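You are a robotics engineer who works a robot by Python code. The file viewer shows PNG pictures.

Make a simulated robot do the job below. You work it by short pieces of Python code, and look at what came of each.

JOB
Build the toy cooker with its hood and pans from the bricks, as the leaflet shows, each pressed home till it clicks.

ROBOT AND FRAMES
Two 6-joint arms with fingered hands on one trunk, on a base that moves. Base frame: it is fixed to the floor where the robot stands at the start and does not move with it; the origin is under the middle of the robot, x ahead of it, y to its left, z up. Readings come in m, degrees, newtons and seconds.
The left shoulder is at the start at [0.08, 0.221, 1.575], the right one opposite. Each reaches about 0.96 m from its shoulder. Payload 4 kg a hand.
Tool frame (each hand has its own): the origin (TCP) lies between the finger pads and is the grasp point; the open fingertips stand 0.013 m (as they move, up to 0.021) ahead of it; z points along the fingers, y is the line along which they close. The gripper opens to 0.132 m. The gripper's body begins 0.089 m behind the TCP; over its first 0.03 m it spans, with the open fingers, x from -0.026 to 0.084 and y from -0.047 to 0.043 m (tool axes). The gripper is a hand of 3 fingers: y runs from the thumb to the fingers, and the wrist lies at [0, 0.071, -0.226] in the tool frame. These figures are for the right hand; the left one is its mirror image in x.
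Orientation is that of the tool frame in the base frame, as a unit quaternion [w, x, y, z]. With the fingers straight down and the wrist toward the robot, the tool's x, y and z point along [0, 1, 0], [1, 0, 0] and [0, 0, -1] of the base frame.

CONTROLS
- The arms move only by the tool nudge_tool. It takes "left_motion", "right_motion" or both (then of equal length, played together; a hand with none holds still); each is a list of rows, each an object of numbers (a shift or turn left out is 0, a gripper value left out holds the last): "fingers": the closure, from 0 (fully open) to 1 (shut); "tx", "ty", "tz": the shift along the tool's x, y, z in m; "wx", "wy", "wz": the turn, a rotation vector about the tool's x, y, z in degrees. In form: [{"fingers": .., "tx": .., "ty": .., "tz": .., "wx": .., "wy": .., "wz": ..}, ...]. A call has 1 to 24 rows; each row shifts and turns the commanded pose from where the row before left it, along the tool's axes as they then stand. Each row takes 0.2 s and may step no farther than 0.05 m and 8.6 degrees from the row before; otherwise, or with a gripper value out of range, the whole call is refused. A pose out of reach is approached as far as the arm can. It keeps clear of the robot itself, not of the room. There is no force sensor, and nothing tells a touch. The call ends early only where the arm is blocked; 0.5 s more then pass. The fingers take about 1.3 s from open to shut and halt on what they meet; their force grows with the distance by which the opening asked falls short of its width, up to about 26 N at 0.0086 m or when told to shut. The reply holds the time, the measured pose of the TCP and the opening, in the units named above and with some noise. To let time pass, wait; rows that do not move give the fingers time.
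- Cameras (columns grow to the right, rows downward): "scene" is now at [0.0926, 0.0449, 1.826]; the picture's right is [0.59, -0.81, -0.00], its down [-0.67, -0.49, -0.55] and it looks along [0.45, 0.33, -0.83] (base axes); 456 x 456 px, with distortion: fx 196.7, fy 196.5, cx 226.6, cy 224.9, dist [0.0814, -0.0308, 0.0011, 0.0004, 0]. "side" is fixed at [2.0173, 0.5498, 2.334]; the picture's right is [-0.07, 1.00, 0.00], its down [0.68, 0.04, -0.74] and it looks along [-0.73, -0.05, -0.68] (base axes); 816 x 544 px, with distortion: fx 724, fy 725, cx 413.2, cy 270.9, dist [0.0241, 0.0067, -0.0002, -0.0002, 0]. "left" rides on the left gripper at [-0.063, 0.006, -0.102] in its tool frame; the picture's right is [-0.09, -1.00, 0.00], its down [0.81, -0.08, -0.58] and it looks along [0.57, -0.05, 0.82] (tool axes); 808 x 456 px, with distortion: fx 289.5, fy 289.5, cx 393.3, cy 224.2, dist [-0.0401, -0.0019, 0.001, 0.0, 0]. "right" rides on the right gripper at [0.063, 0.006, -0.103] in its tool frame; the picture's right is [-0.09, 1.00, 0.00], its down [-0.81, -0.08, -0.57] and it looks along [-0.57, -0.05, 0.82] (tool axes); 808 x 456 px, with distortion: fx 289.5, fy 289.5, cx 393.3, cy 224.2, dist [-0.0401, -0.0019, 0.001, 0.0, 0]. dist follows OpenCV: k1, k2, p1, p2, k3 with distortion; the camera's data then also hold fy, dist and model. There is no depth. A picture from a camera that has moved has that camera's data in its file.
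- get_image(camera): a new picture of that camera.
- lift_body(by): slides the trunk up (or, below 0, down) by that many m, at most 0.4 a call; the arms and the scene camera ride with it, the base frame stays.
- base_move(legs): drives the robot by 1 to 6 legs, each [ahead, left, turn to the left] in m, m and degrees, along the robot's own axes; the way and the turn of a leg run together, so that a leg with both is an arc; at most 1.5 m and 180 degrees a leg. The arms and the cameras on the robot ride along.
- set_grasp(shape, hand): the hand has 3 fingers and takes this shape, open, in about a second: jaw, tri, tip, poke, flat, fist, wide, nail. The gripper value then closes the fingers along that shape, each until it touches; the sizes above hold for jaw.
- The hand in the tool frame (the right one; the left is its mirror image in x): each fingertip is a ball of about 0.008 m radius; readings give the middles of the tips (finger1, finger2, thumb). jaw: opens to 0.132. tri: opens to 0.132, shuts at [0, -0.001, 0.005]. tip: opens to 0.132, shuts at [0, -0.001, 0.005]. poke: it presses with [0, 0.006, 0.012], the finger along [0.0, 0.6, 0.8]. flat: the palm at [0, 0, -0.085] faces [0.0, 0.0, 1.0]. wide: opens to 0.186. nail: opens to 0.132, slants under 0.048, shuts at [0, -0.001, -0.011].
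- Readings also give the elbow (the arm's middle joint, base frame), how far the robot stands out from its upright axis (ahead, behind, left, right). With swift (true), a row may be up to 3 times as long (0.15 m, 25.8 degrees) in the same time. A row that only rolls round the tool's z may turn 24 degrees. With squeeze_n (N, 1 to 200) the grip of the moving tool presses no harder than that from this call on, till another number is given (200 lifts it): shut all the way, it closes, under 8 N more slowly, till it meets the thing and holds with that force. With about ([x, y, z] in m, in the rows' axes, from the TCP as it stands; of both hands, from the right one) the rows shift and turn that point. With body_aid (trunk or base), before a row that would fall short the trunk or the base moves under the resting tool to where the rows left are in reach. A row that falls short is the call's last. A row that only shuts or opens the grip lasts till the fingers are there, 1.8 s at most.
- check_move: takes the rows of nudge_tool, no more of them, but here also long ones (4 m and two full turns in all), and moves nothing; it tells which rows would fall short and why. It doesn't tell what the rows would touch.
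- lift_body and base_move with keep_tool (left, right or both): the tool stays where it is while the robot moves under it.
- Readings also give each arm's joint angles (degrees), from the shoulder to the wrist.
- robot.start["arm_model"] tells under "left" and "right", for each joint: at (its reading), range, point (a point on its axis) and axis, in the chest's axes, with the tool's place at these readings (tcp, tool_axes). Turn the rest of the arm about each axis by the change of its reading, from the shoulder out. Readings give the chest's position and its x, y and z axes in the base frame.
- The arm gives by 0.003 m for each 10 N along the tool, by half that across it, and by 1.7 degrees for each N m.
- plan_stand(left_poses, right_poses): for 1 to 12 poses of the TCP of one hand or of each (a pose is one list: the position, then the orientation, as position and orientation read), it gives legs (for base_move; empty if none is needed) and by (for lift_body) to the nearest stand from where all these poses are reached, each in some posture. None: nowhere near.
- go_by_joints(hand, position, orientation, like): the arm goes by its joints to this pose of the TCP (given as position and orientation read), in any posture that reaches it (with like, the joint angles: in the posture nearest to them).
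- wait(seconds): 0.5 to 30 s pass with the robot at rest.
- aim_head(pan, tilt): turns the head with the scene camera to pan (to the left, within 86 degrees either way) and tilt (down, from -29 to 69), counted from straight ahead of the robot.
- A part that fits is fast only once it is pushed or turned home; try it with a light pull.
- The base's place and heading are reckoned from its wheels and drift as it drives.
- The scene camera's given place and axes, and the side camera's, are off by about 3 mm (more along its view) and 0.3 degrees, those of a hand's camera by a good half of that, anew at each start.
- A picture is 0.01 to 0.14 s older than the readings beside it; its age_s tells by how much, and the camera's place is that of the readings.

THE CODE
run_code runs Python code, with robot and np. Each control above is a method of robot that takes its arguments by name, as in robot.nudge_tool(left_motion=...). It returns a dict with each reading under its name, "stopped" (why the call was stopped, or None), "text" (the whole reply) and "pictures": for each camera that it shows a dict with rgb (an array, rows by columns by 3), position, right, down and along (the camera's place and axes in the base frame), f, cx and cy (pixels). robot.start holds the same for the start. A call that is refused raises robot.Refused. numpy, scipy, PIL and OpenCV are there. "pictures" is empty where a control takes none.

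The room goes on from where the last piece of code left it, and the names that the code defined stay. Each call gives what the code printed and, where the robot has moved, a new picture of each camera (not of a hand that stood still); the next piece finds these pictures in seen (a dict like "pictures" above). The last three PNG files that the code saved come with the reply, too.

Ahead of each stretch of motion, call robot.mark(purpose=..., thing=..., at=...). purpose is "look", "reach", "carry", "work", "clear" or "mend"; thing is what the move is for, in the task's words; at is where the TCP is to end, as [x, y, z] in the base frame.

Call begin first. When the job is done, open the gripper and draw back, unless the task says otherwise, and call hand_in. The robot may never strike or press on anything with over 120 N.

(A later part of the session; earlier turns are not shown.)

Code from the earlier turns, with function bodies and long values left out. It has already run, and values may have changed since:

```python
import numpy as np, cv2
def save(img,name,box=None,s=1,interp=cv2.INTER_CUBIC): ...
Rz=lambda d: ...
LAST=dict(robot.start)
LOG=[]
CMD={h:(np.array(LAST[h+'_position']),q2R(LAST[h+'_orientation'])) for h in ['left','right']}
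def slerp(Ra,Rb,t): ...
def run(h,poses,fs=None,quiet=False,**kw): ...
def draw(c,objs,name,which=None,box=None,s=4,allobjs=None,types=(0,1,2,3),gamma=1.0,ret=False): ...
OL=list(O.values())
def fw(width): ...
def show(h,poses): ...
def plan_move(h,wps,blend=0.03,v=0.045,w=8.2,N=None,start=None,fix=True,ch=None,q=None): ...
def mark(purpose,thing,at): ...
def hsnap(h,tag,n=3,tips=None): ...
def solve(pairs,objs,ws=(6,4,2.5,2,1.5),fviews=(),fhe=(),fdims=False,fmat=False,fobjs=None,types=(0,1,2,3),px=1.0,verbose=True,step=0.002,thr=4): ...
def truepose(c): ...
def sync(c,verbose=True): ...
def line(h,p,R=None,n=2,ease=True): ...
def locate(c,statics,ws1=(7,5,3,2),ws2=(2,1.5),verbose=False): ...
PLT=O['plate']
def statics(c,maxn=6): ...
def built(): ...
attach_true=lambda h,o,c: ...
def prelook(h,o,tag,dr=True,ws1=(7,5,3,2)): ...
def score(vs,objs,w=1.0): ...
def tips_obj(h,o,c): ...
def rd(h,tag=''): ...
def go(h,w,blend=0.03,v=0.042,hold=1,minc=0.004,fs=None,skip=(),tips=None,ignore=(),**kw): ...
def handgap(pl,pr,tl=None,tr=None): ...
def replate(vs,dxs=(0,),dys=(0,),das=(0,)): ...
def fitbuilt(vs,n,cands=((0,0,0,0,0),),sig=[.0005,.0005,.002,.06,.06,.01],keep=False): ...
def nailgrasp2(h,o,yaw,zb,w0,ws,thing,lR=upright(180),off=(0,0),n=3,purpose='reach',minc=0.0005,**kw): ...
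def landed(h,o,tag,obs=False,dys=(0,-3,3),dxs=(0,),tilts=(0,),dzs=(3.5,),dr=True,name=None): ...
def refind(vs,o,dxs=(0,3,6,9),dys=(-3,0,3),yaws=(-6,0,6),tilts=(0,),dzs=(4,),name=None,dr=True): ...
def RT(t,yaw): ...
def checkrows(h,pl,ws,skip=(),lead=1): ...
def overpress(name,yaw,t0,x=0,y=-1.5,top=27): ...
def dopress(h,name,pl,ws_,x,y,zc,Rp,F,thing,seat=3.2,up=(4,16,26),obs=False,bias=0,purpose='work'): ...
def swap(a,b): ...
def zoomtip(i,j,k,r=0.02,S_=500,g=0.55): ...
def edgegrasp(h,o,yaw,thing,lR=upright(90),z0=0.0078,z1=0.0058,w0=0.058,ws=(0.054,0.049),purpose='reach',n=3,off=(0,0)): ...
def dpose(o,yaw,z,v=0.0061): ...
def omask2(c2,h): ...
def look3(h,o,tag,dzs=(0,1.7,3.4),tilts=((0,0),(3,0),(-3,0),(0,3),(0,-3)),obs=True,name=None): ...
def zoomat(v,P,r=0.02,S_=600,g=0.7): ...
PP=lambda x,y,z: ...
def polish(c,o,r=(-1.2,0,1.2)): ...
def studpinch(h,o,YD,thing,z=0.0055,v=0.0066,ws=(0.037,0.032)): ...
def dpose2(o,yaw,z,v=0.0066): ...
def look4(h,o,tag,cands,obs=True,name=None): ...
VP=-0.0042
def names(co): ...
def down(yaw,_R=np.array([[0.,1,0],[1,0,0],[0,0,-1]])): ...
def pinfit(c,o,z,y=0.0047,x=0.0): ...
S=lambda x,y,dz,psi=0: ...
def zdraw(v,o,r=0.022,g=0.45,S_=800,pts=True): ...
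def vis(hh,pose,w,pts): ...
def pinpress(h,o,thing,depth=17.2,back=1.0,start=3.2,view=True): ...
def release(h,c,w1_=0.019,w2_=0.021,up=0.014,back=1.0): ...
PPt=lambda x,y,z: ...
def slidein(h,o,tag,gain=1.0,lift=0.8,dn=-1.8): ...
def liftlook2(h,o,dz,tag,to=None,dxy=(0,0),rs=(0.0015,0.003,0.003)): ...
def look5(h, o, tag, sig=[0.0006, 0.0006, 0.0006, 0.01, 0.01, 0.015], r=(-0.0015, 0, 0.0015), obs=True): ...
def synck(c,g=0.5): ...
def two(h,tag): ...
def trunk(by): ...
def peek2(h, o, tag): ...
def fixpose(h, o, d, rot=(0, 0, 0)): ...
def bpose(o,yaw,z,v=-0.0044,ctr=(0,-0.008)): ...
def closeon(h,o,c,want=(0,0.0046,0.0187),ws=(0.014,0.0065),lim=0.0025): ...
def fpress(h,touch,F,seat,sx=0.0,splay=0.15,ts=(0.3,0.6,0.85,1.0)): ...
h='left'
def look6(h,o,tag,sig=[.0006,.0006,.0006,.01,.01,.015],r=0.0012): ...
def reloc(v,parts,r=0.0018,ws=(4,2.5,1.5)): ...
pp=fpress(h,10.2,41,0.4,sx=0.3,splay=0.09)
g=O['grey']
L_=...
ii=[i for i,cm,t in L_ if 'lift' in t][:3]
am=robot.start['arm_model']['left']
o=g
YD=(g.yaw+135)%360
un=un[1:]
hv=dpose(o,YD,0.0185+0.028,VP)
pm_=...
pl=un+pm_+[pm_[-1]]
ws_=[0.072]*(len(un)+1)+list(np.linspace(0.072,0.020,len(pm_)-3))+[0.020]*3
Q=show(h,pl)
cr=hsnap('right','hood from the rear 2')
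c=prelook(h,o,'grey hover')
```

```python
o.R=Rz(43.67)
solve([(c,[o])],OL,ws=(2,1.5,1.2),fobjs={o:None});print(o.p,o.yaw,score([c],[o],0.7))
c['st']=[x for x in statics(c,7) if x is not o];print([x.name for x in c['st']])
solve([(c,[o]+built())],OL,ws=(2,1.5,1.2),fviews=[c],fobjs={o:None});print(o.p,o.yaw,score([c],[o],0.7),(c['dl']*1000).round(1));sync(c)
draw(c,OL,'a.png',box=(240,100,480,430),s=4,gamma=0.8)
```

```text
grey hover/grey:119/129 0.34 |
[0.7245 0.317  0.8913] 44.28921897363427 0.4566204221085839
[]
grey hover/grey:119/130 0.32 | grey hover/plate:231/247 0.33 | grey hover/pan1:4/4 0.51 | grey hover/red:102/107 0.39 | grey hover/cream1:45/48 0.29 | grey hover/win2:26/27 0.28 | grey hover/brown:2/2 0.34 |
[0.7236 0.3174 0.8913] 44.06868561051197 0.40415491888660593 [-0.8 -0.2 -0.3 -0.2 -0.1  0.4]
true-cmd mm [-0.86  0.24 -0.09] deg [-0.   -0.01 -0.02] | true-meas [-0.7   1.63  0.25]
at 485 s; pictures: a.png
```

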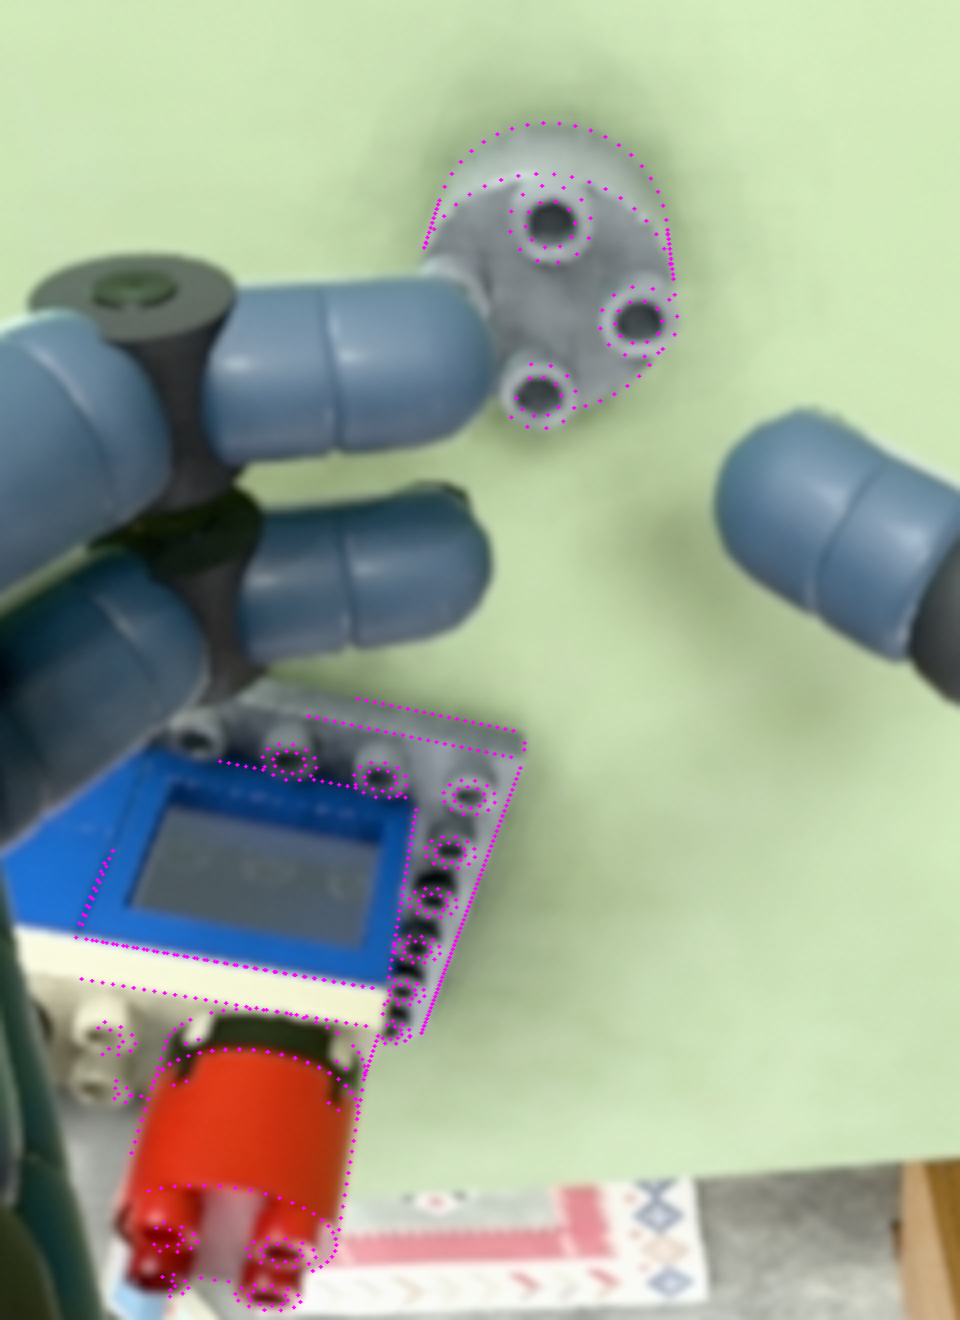

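```python
YD=(o.yaw+135)%360;gq=dpose(o,YD,0.0192,-0.0046)
mark('reach','grey round brick',gq[0]);run(h,line(h,*gq,3)+[gq]);rd(h)
c=hsnap(h,'grey down');c['st']=[];locate(c,[o]+built(),ws1=(4,3,2));solve([(c,[o]+built())],OL,ws=(2,1.5,1.2),fviews=[c],fobjs={o:None},verbose=True)
p_,R_t=truepose(c);print('part in tool',(R_t.T@(o.p-p_)*1000).round(1),o.p,o.yaw,'dl',(c['dl']*1000).round(1));tips_obj(h,o,c);draw(c,OL,'a.png',box=(240,60,560,400),s=4,gamma=0.7)
```

```text
left t=486.1 pos [0.726  0.3157 0.9108] err mm [-2.2 -1.6  0.3] rot err [-0.16  0.33 -0.04] grip 0.02 q [-29.2, 22.6, 0.0, 61.1, -14.2, -45.8, -157.3] chest z 1.5443 stopped None
 t 486.10 w 20.0 err(tool) [ 1.6  2.2 -0.3] z above mat 19.5 [[-12.4, 17.6, -10.8], [11.5, 17.9, -10.2], [-0.2, -19.9, -11.0]]
grey down/grey:119/126 0.33 | grey down/plate:259/288 0.35 | grey down/pan1:2/2 0.31 | grey down/red:2/2 0.37 | grey down/cream1:20/22 0.25 | grey down/win2:28/29 0.42 | grey down/yel:32/35 0.44 |
part in tool [ 0.   2.6 19.6] [0.7238 0.3174 0.8913] 43.76081512980225 dl [-0.2 -0.4  0.2  0.3  0.4 -0.3]
tips in brick frame [array([-1.8, 19.4, 30.4]), array([-18.8,   2.6,  29.8]), array([ 16.3, -15.7,  30.5])] tool-cmd [-1.8  0.2  0.4]
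at 486 s; pictures: scene, left, side, a.png
```

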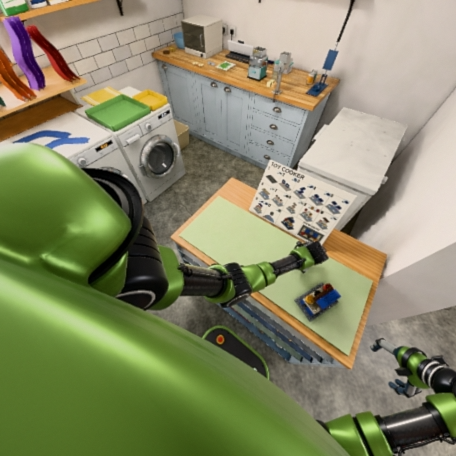

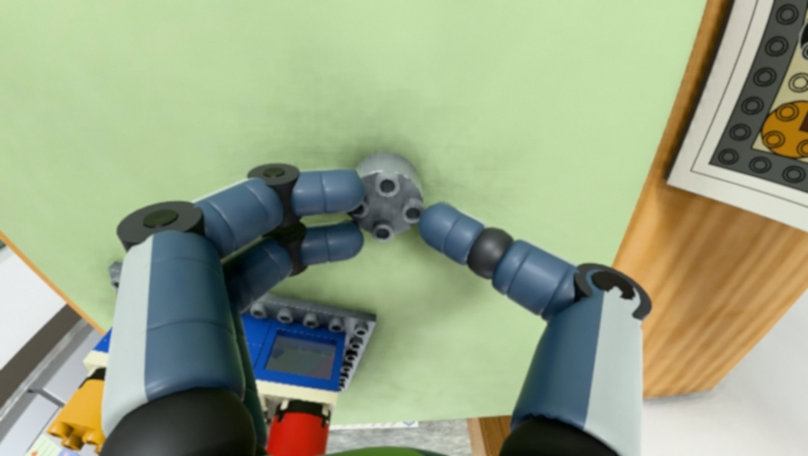

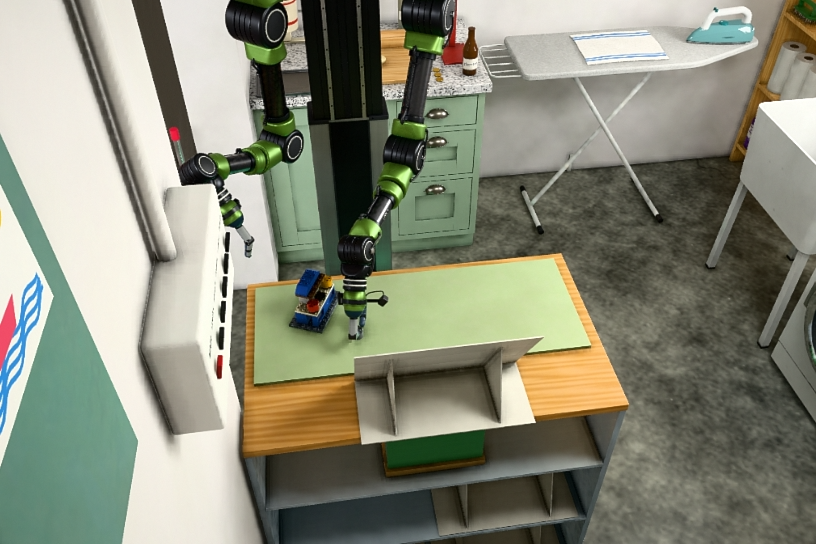

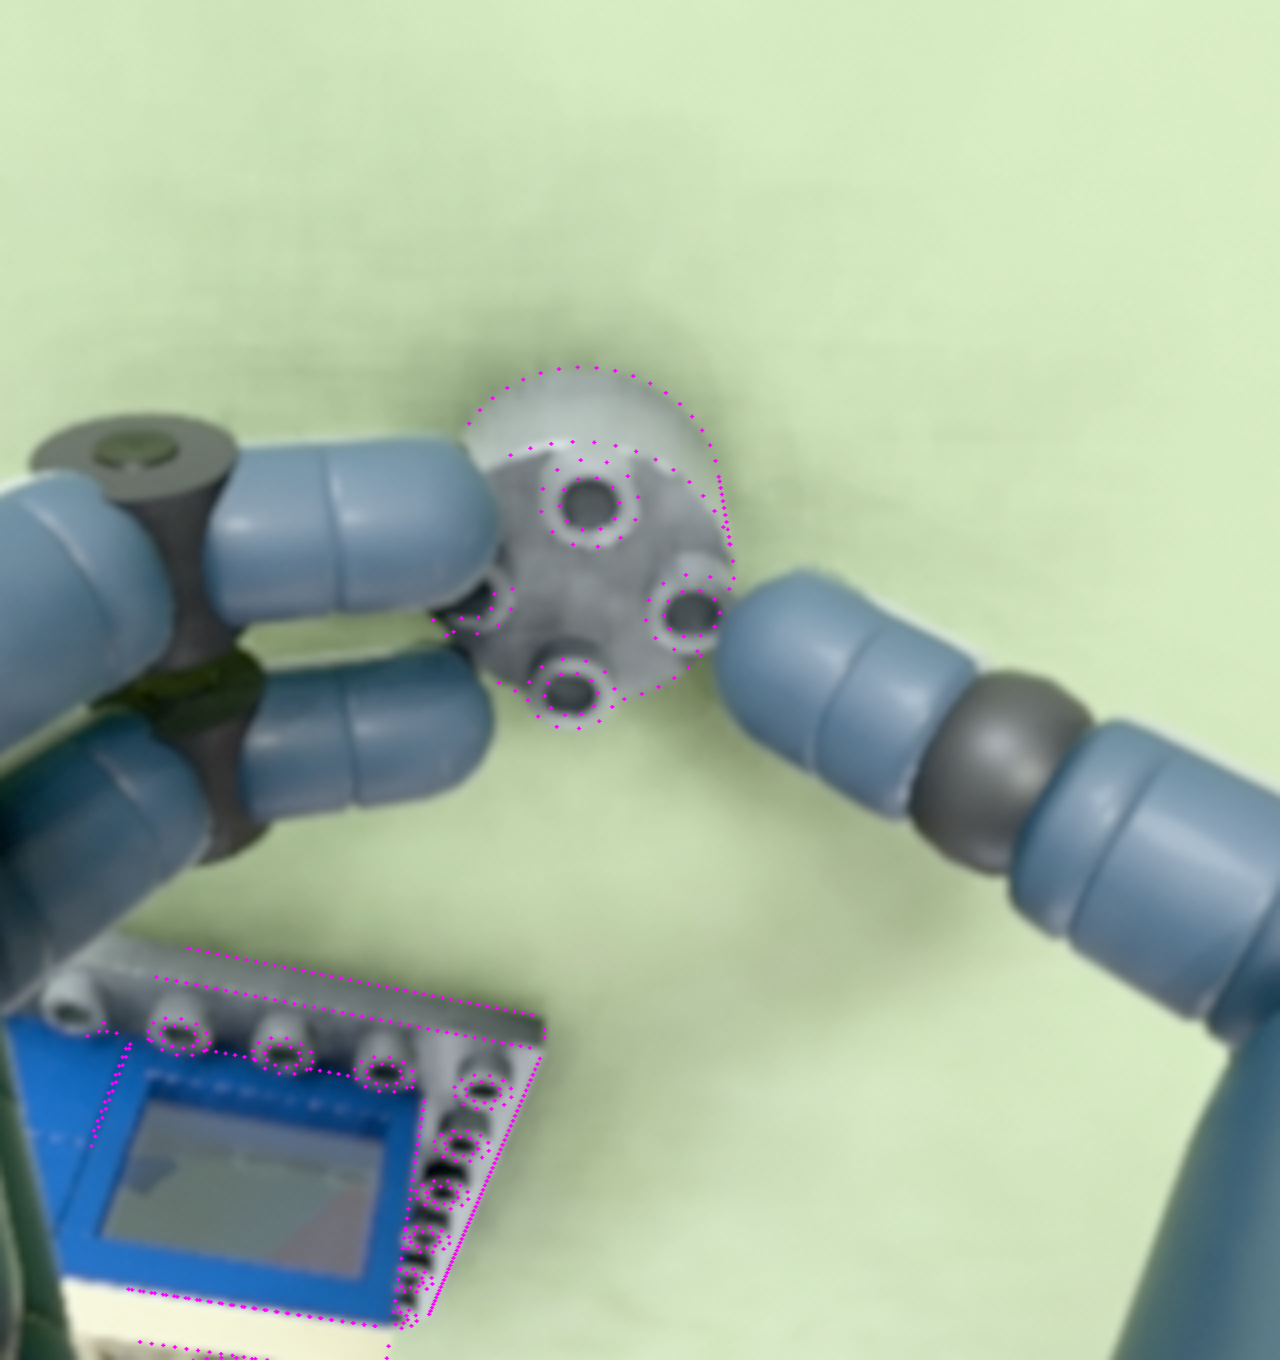

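```python
if closeon(h,o,c):
    c=liftlook2(h,o,0.03,'grey lifted',to=('grey round brick (chimney)',PPt(0,-16,143)))
```

```text
shift [ 0.  -2.   0.9]
closed t 487.40 w 12.2 err(tool) [ 0.6  1.6 -1.4] z above mat 19.7 [[-11.7, 14.4, -11.2], [12.1, 14.4, -10.1], [0.4, -13.8, -12.9]]
lifted t 489.00 w 11.1 err(tool) [ 0.7  2.2 -0.1] z above mat 48.4 [[-11.3, 12.8, -10.5], [12.3, 12.7, -11.9], [0.4, -13.8, -12.9]]
grey lifted/grey:72/80 0.29 |
grey in tool mm [ 0.98  5.24 20.69] z-axis tilt [-0.05 -2.38] yaw -135.14
score 0.46 above mat 27.1
tips in brick frame [array([ 2.4, 14.9, 30.9]), array([-14.3,  -1.8,  32.2]), array([ 12.8, -12.1,  34.4])] tool-cmd [0. 0. 0.]
at 489 s; pictures: scene, left, side, a.png
```

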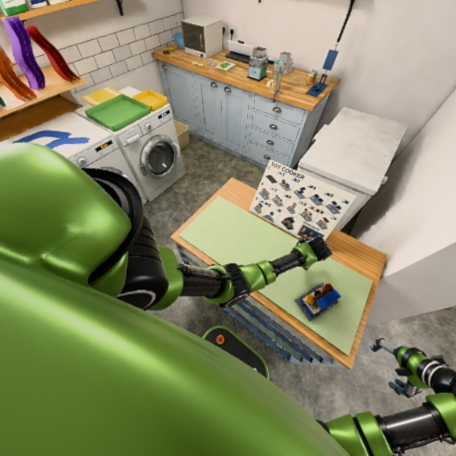

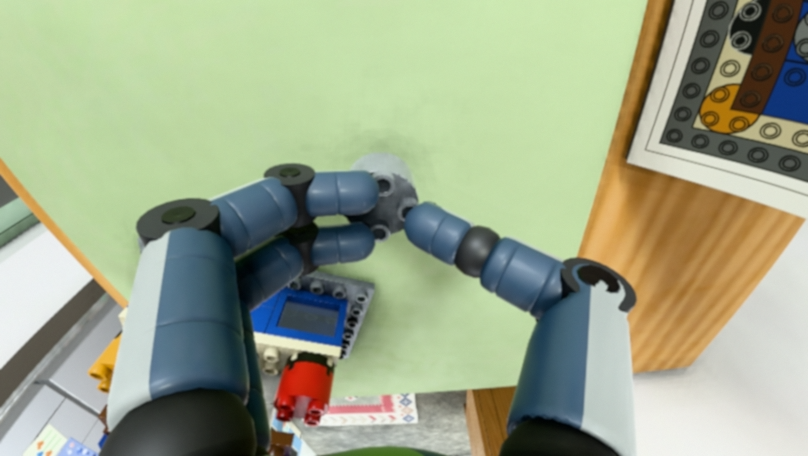

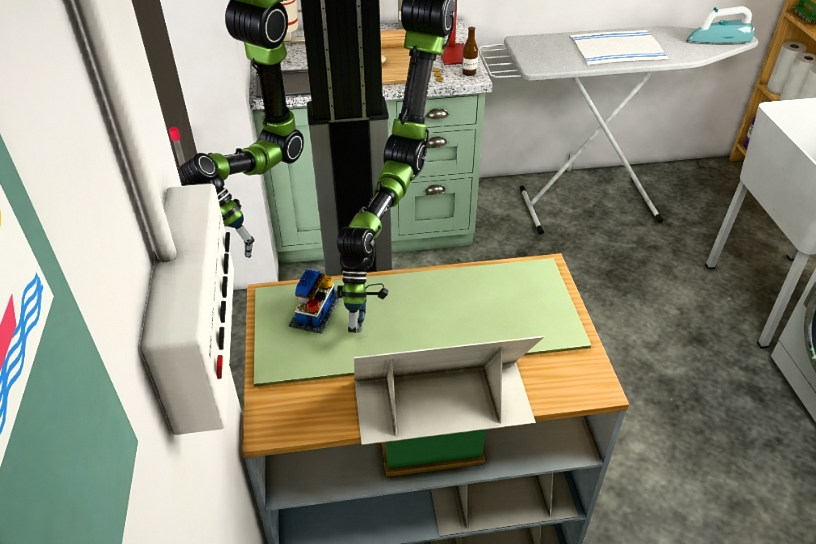

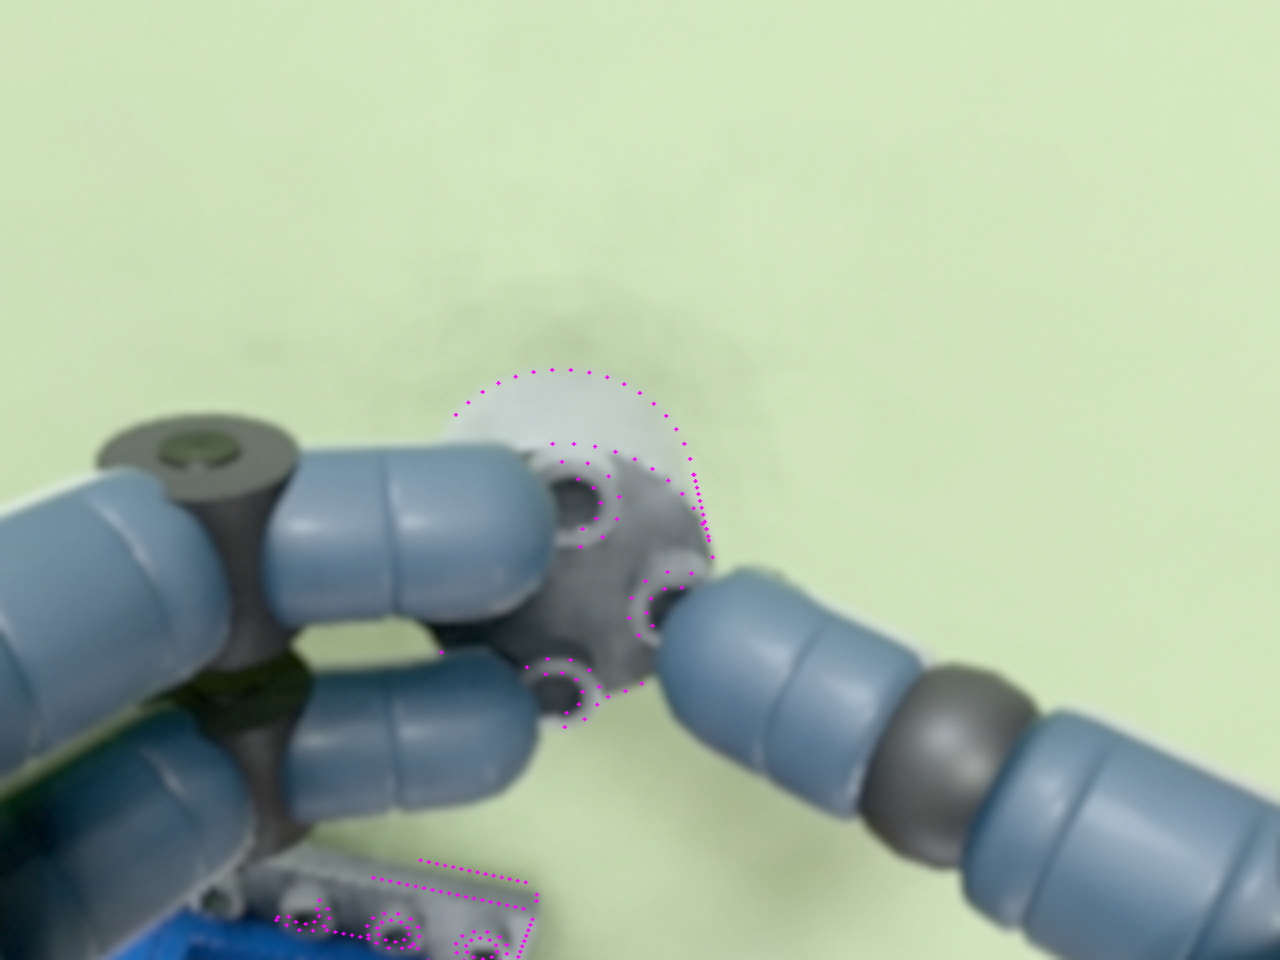

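```python
YL=PLT.yaw+225;hv=S(0,0,10)
print(hv[0],np.degrees(np.arctan2(hv[1][1,1],hv[1][0,1])))
wps=[((0.715,0.30,1.01),slerp(CMD[h][1],hv[1],0.3)),((0.675,0.235,1.05),slerp(CMD[h][1],hv[1],0.75)),S(0,3,21),hv]
pl=plan_move(h,wps,blend=0.03,v=0.03);print(handgap(pl,[CMD['right']]))
mark('carry','grey round brick (chimney)',hv[0])
ok=go(h,wps,blend=0.03,v=0.03,minc=0.003)
if ok:
    rd(h);vs=look5(h,o,'grey hover slot',sig=[.001,.001,.001,.02,.02,.03],r=(-0.002,0,0.002))
```

```text
[0.6349 0.1795 1.0374] -147.52466908262258
(np.float64(0.08884257817487827), 8)
left 10 rows; max err 0.0000 q4 min 69 q6 min -88.3 q7 [-157. -113.] bad rows [] z min 0.955
clear mm: b22 5.8 held@8.0 | slopeL 5.8 held@8.0 | slopeR 5.8 held@8.0 | brown 25.0 held@8.0
left t=491.6 pos [0.6338 0.1808 1.0384] err mm [-1.1  1.3  1. ] rot err [ 0.1   0.04 -0.53] grip 0.0111 q [-51.6, 22.9, 0.0, 81.3, -39.8, -88.8, -113.1] chest z 1.5443 stopped None
 t 491.60 w 11.1 err(tool) [-1.6  0.2 -1. ] z above mat 147.1 [[-11.3, 12.8, -10.5], [12.3, 12.7, -11.9], [0.1, -13.1, -12.1]]
left score 0.63 [ 0.5 -0.7 -0.1 -1.6  1.1 -1. ]
right score 0.71 [ 0.3 -0.1  0.2  1.  -2.2 -1.1]
grey hover slot/grey:72/77 0.44 | grey hover slot/plate:368/386 0.21 | grey hover slot obs/grey:46/51 0.56 | grey hover slot obs/plate:513/535 0.34 |
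ERR (array([-1.99,  1.71, 12.07]), array([ 0.1 , -0.1 , -0.04])) | plate [0.6353 0.1917 0.8913] -12.45 | tool-cmd [-1.29  1.08  0.74] in tool [ 0.45  5.25 19.36]
at 492 s; pictures: scene, left, side, a.png
```

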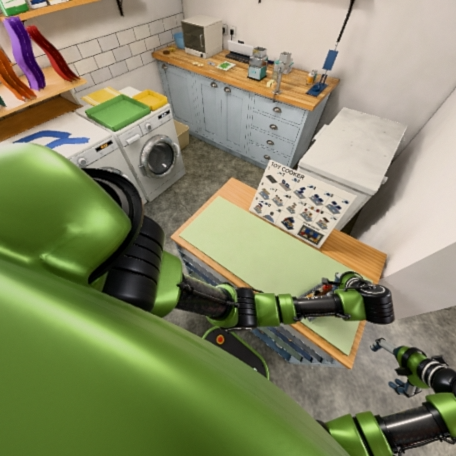

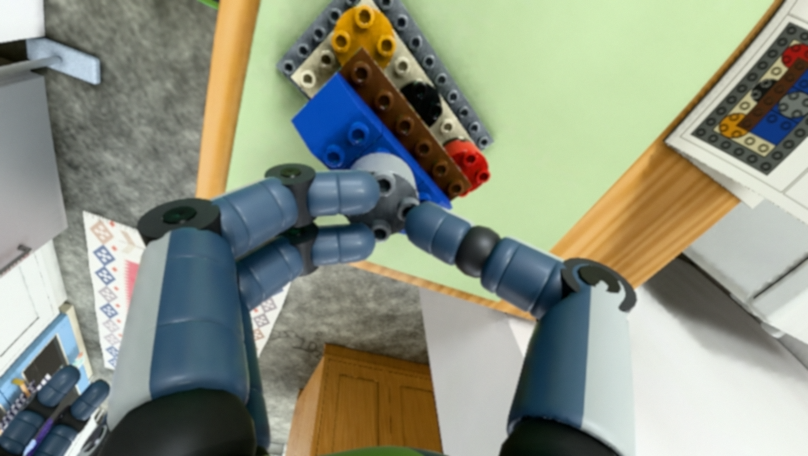

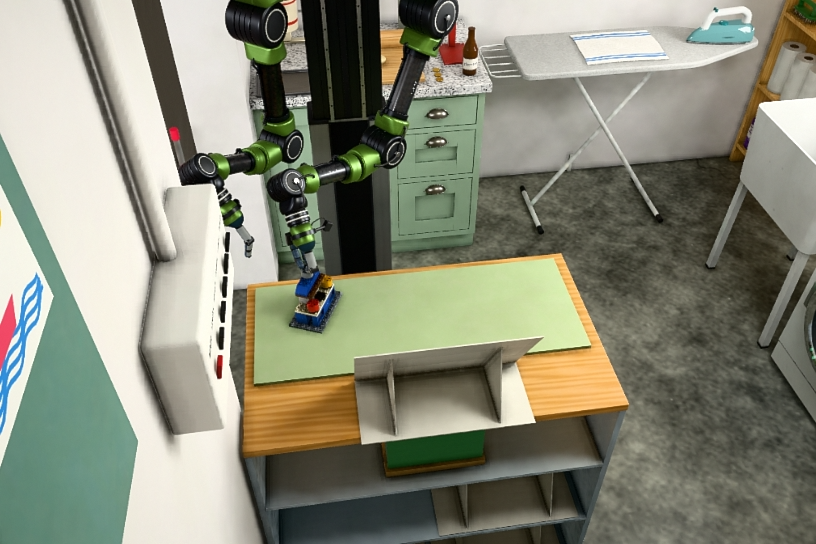

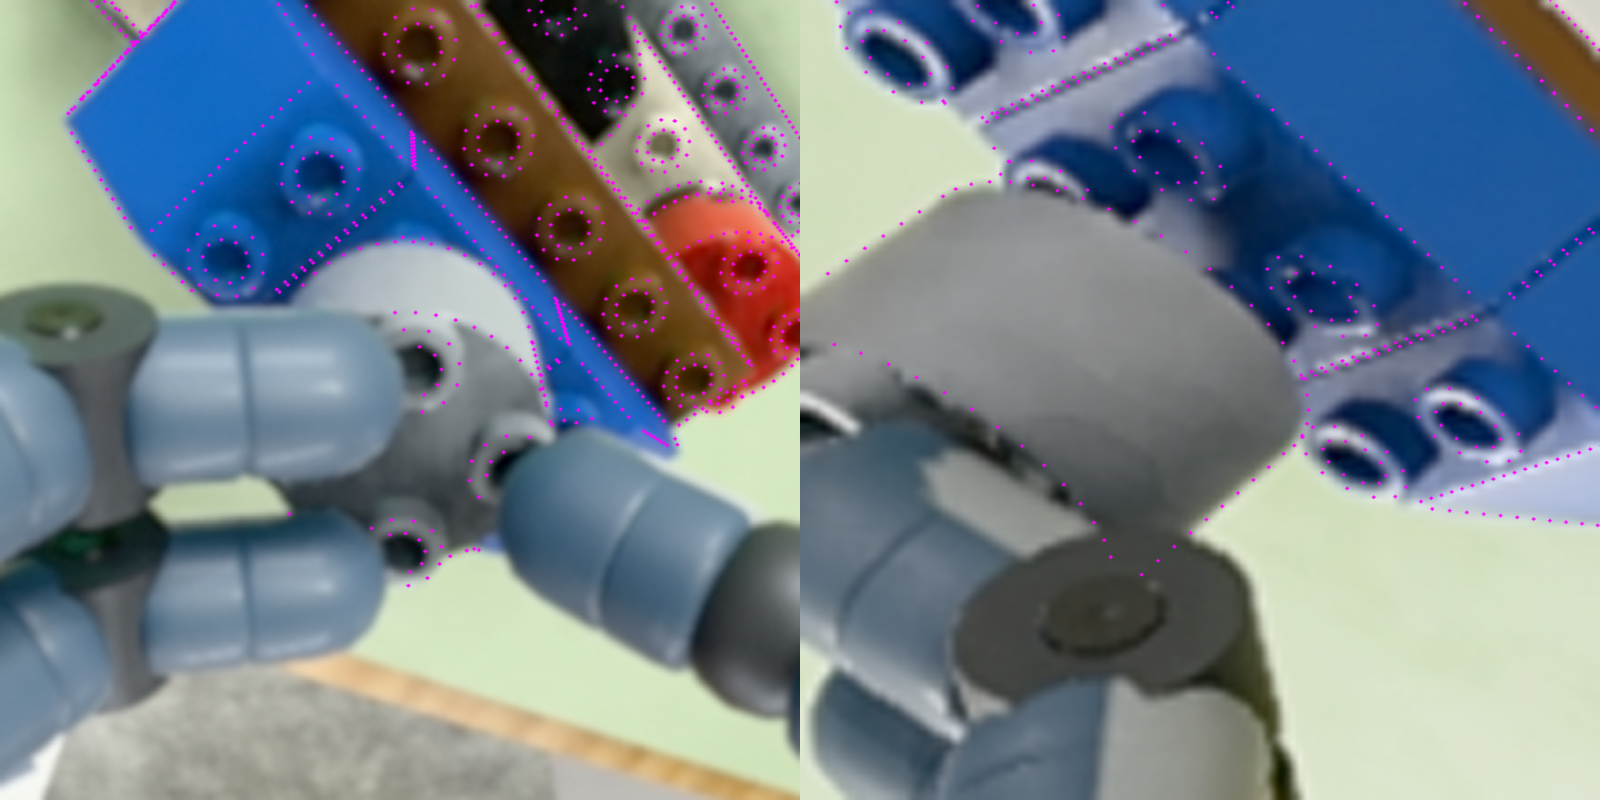

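```python
attach_true(h,o,vs[0]);synck(vs[0],0.55)
pl=[S(-0.4,0.3,9),S(0,0,6.2),S(0,0,5.6)]
run(h,pl);rd(h);vs=look5(h,o,'grey low',sig=[.0008,.0008,.0008,.015,.015,.02])
save(np.concatenate([np.concatenate([zdraw(v,o,pts=q,S_=700,g=0.8,r=0.026) for v in vs],1) for q in (False,True)],0),'b.png')
```

```text
left t=492.7 pos [0.6338 0.1794 1.0307] err mm [-1.6  0.6 -0.9] rot err [ 0.3  -0.1  -0.18] grip 0.011 q [-51.6, 22.9, 0.0, 80.3, -39.8, -87.9, -112.5] chest z 1.5451 stopped None
 t 492.70 w 11.0 err(tool) [-1.4  1.1  0.9] z above mat 139.4 [[-11.3, 12.8, -10.5], [12.3, 12.7, -11.9], [0.1, -13.1, -12.1]]
left score 0.62 [-0.1  1.   0.6 -3.6  0.4 -0.7]
right score 0.72 [ 0.5 -0.2  0.1  1.2 -2.4 -0.7]
grey low/grey:72/77 0.46 | grey low/plate:356/375 0.26 | grey low obs/grey:52/54 0.49 | grey low obs/plate:519/537 0.35 |
ERR (array([-1.93,  0.83,  5.99]), array([ 0.26,  0.02, -0.02])) | plate [0.6352 0.1923 0.8913] -12.43 | tool-cmd [-1.78  1.32 -0.02] in tool [ 0.17  5.45 18.94]
at 493 s; pictures: scene, left, side, a.png, b.png
```

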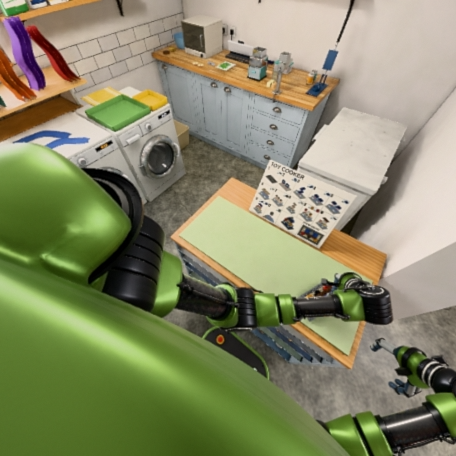

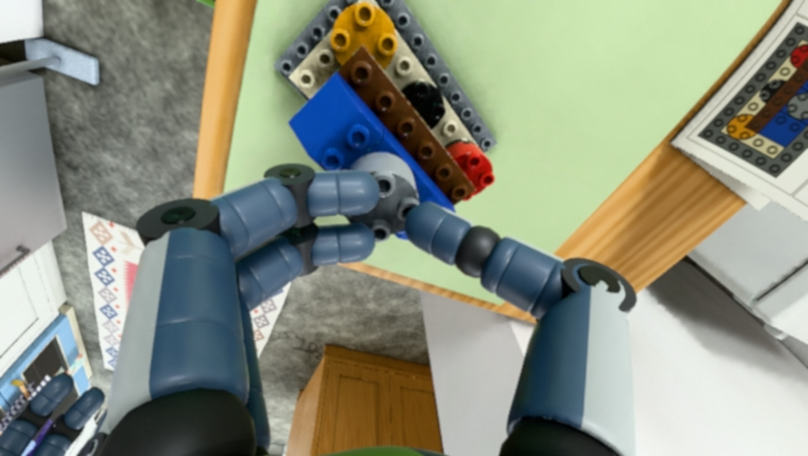

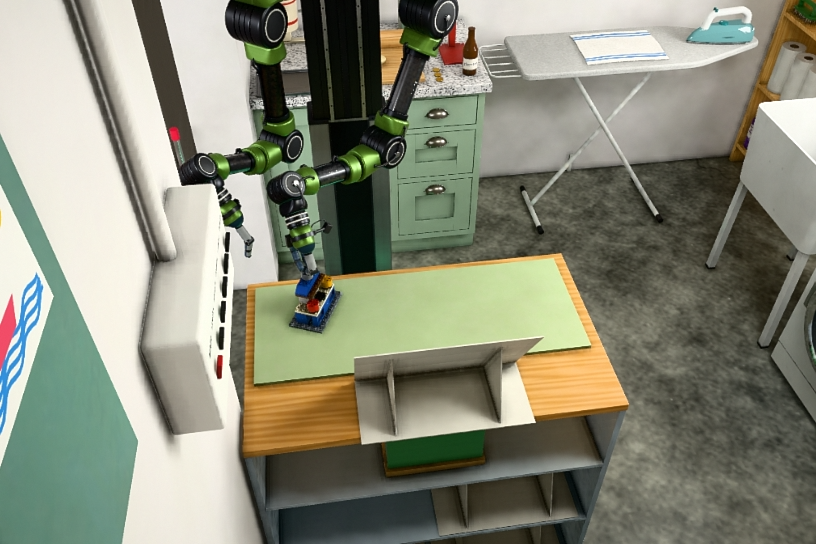

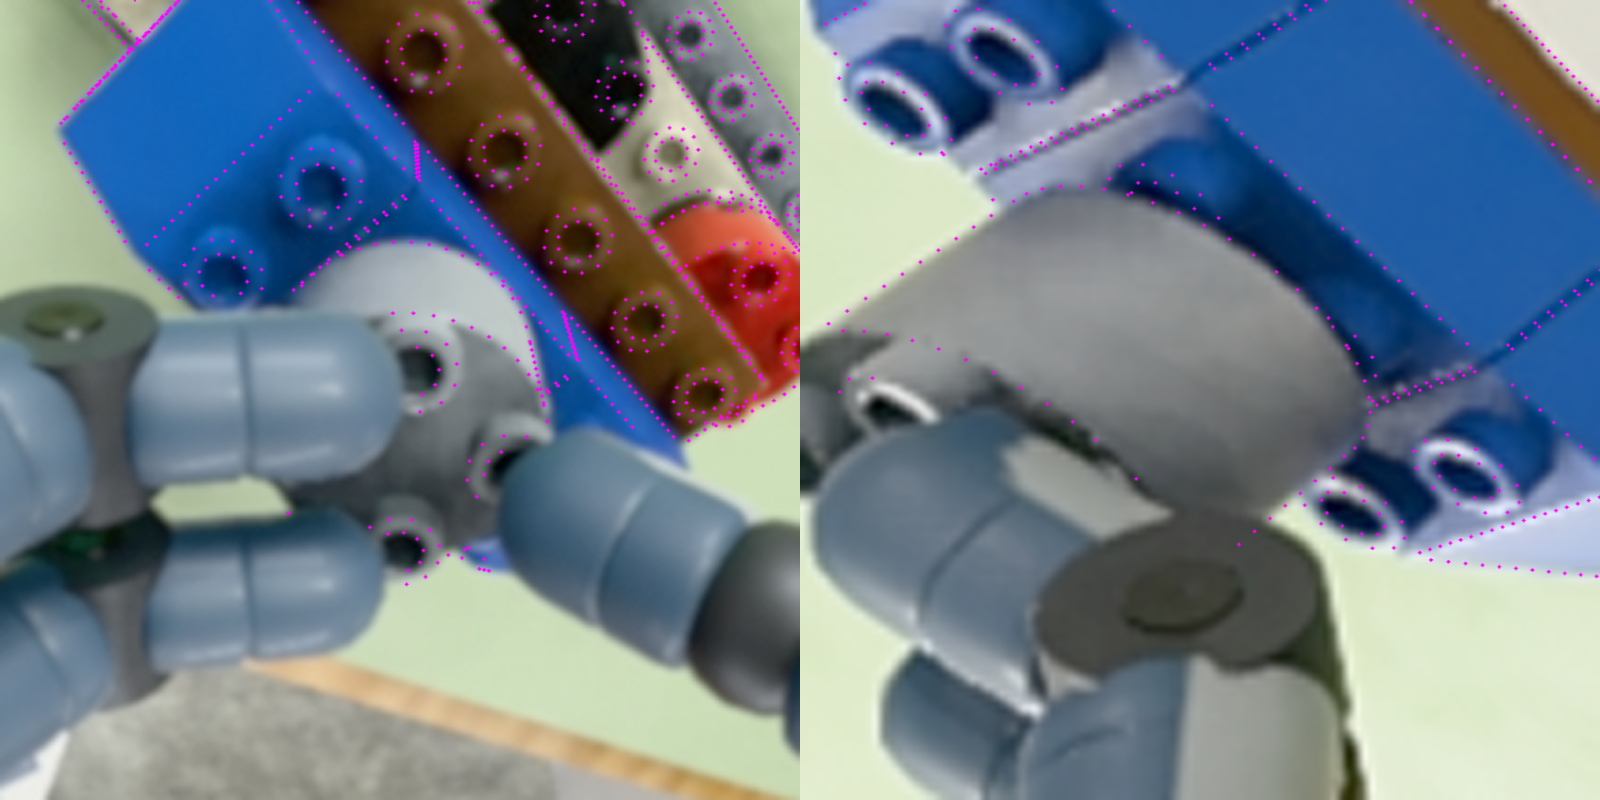

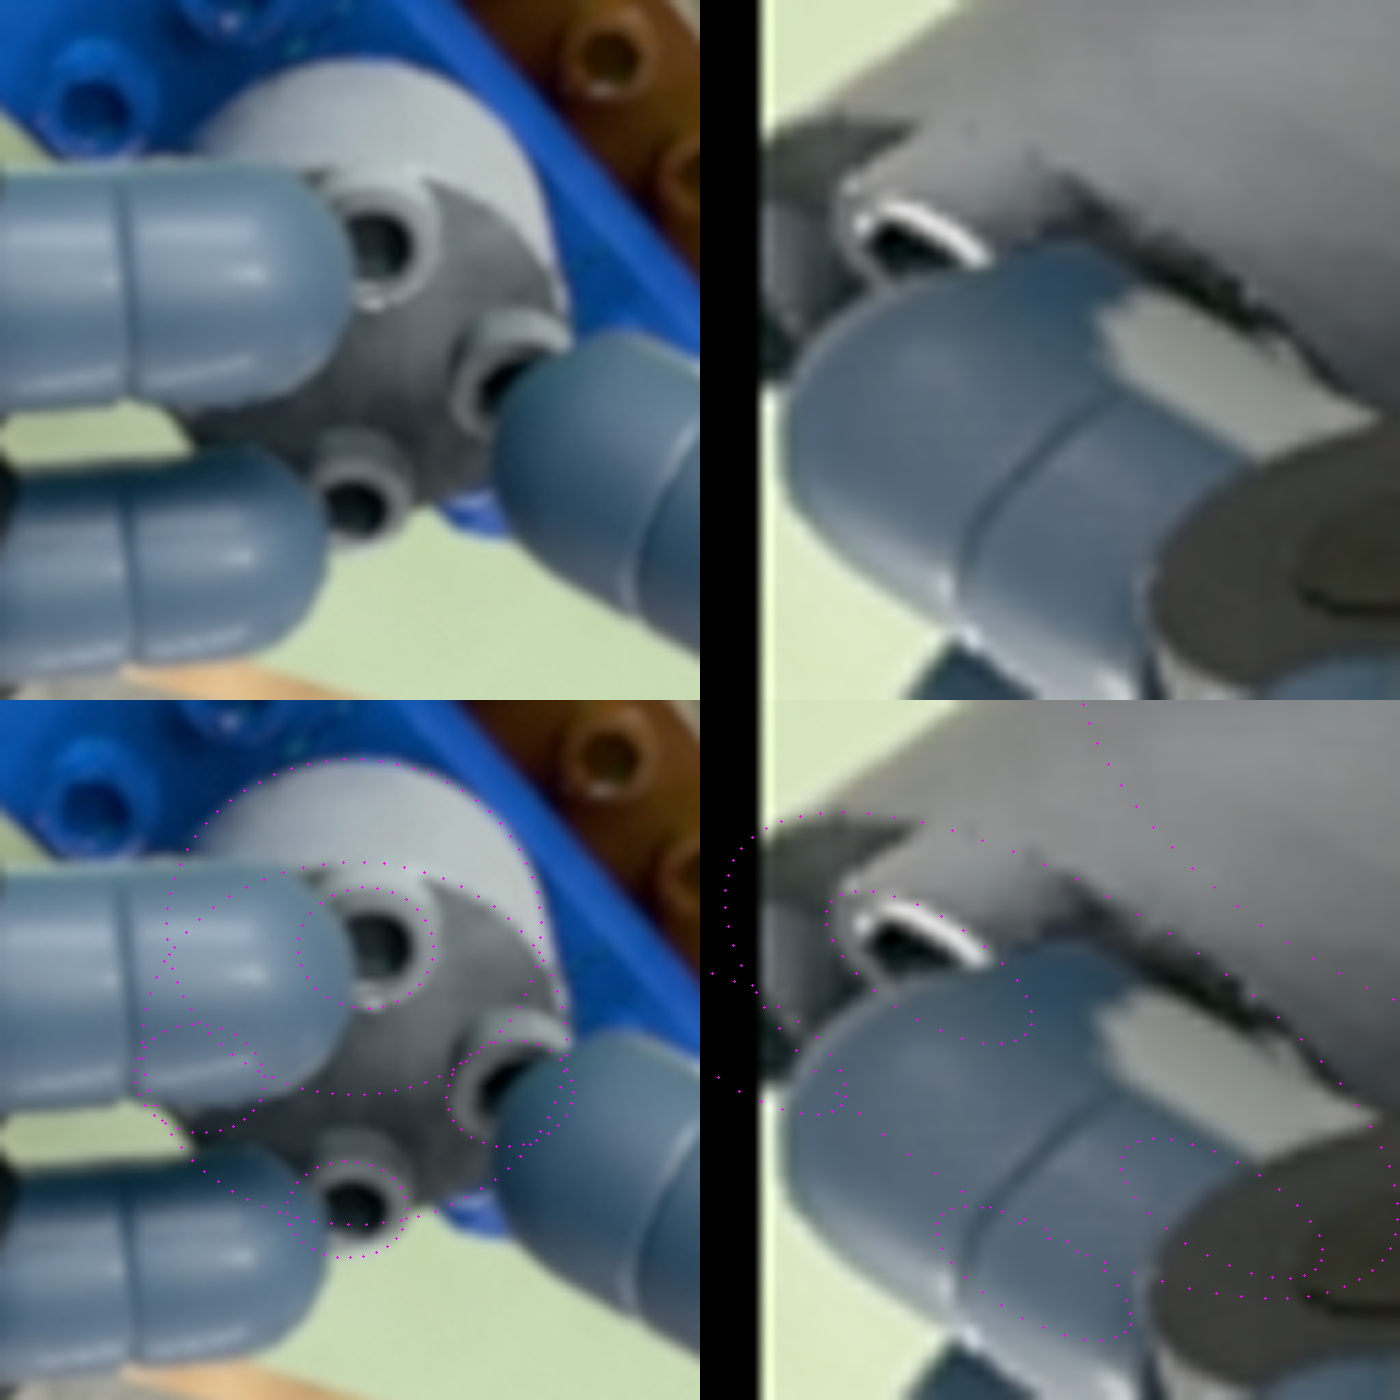

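```python
attach_true(h,o,vs[0])
pl=[fixpose(h,o,[1.6,-0.7,-0.4],(-0.2,0,0)),fixpose(h,o,[1.8,-0.8,-0.8],(-0.2,0,0))]
run(h,pl);vs=look5(h,o,'grey lower',sig=[.0008,.0008,.0008,.015,.015,.02])
```

```text
left t=493.4 pos [0.6364 0.1783 1.0308] err mm [-0.6  0.6 -0. ] rot err [ 0.49 -0.15 -0.18] grip 0.0111 q [-51.6, 23.2, 0.0, 79.7, -39.8, -87.7, -112.3] chest z 1.5451 stopped None
left score 0.64 [ 0.2 -1.  -0.  -1.6  0.6 -0.7]
right score 0.72 [ 0.1 -0.1  0.2  1.  -2.6 -1. ]
grey lower/grey:74/79 0.37 | grey lower/plate:336/355 0.27 | grey lower obs/grey:51/53 0.24 | grey lower obs/plate:518/537 0.32 |
ERR (array([0.12, 0.26, 5.68]), array([0.54, 0.15, 0.07])) | plate [0.6354 0.192  0.8913] -12.43 | tool-cmd [-1.14  1.07  0.17] in tool [-0.03  5.41 18.62]
at 493 s; pictures: scene, side, a.png
```

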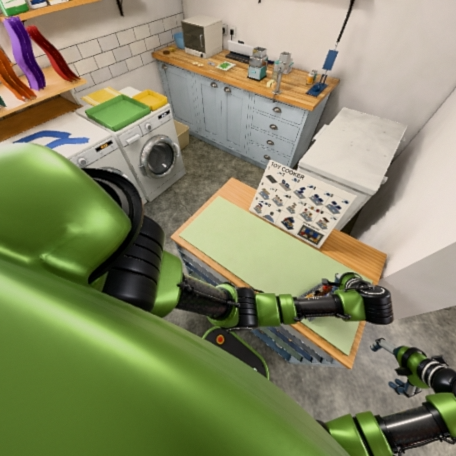

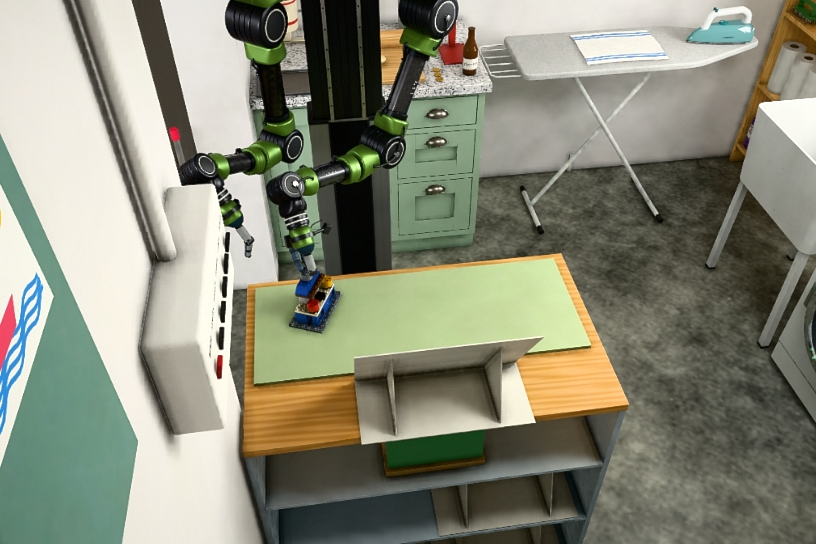

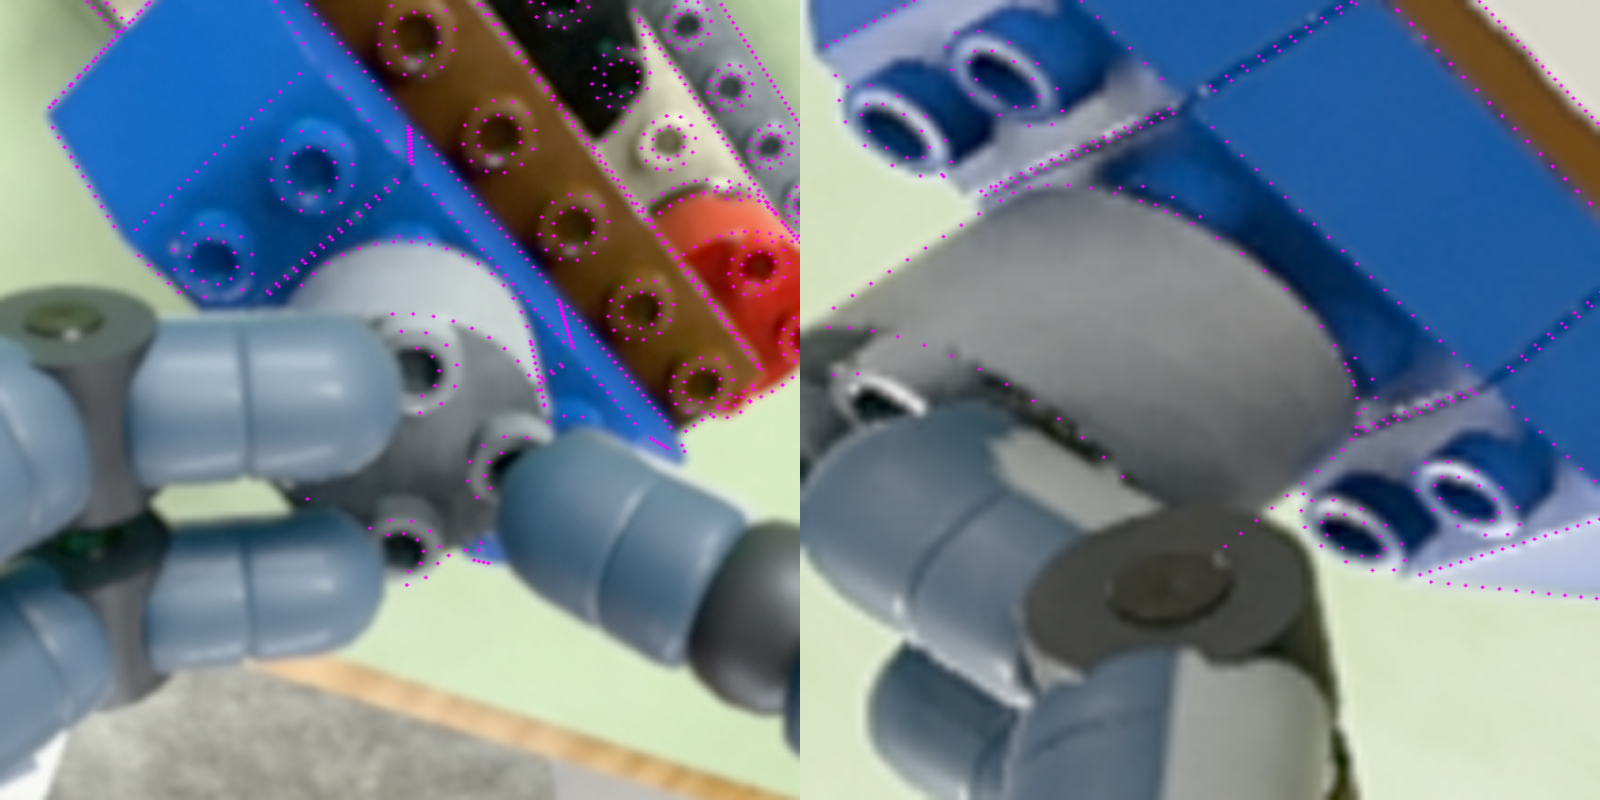

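```python
attach_true(h,o,vs[0])
pl=[fixpose(h,o,[-0.05,-0.2,-1.4],(-0.3,0,0)),fixpose(h,o,[-0.05,-0.25,-3.1],(-0.3,0,0))]
run(h,pl);rd(h);vs=look5(h,o,'grey on studs',sig=[.0008,.0008,.0008,.015,.015,.02])
```

```text
left t=494.1 pos [0.6369 0.1781 1.0285] err mm [-0.1  0.6  0.8] rot err [-0.03 -0.03 -0.19] grip 0.0117 q [-51.3, 23.0, 0.0, 79.8, -39.2, -87.2, -112.0] chest z 1.5452 stopped None
 t 494.10 w 11.7 err(tool) [-0.5 -0.3 -0.8] z above mat 137.2 [[-11.3, 12.8, -10.5], [12.3, 12.7, -11.9], [0.1, -13.6, -12.6]]
left score 0.64 [-0.5 -0.3 -0.2 -1.2  1.4 -2. ]
right score 0.73 [ 0.2 -0.1  0.2  1.2 -1.8 -1.9]
grey on studs/grey:71/76 0.43 | grey on studs/plate:339/348 0.24 | grey on studs obs/grey:46/49 0.24 | grey on studs obs/plate:526/540 0.32 |
ERR (array([0.11, 0.04, 4.07]), array([0.3 , 0.22, 0.37])) | plate [0.6359 0.1921 0.8913] -12.58 | tool-cmd [-0.58  1.34  1.59] in tool [-0.22  5.5  18.56]
at 494 s; pictures: scene, side, a.png
```

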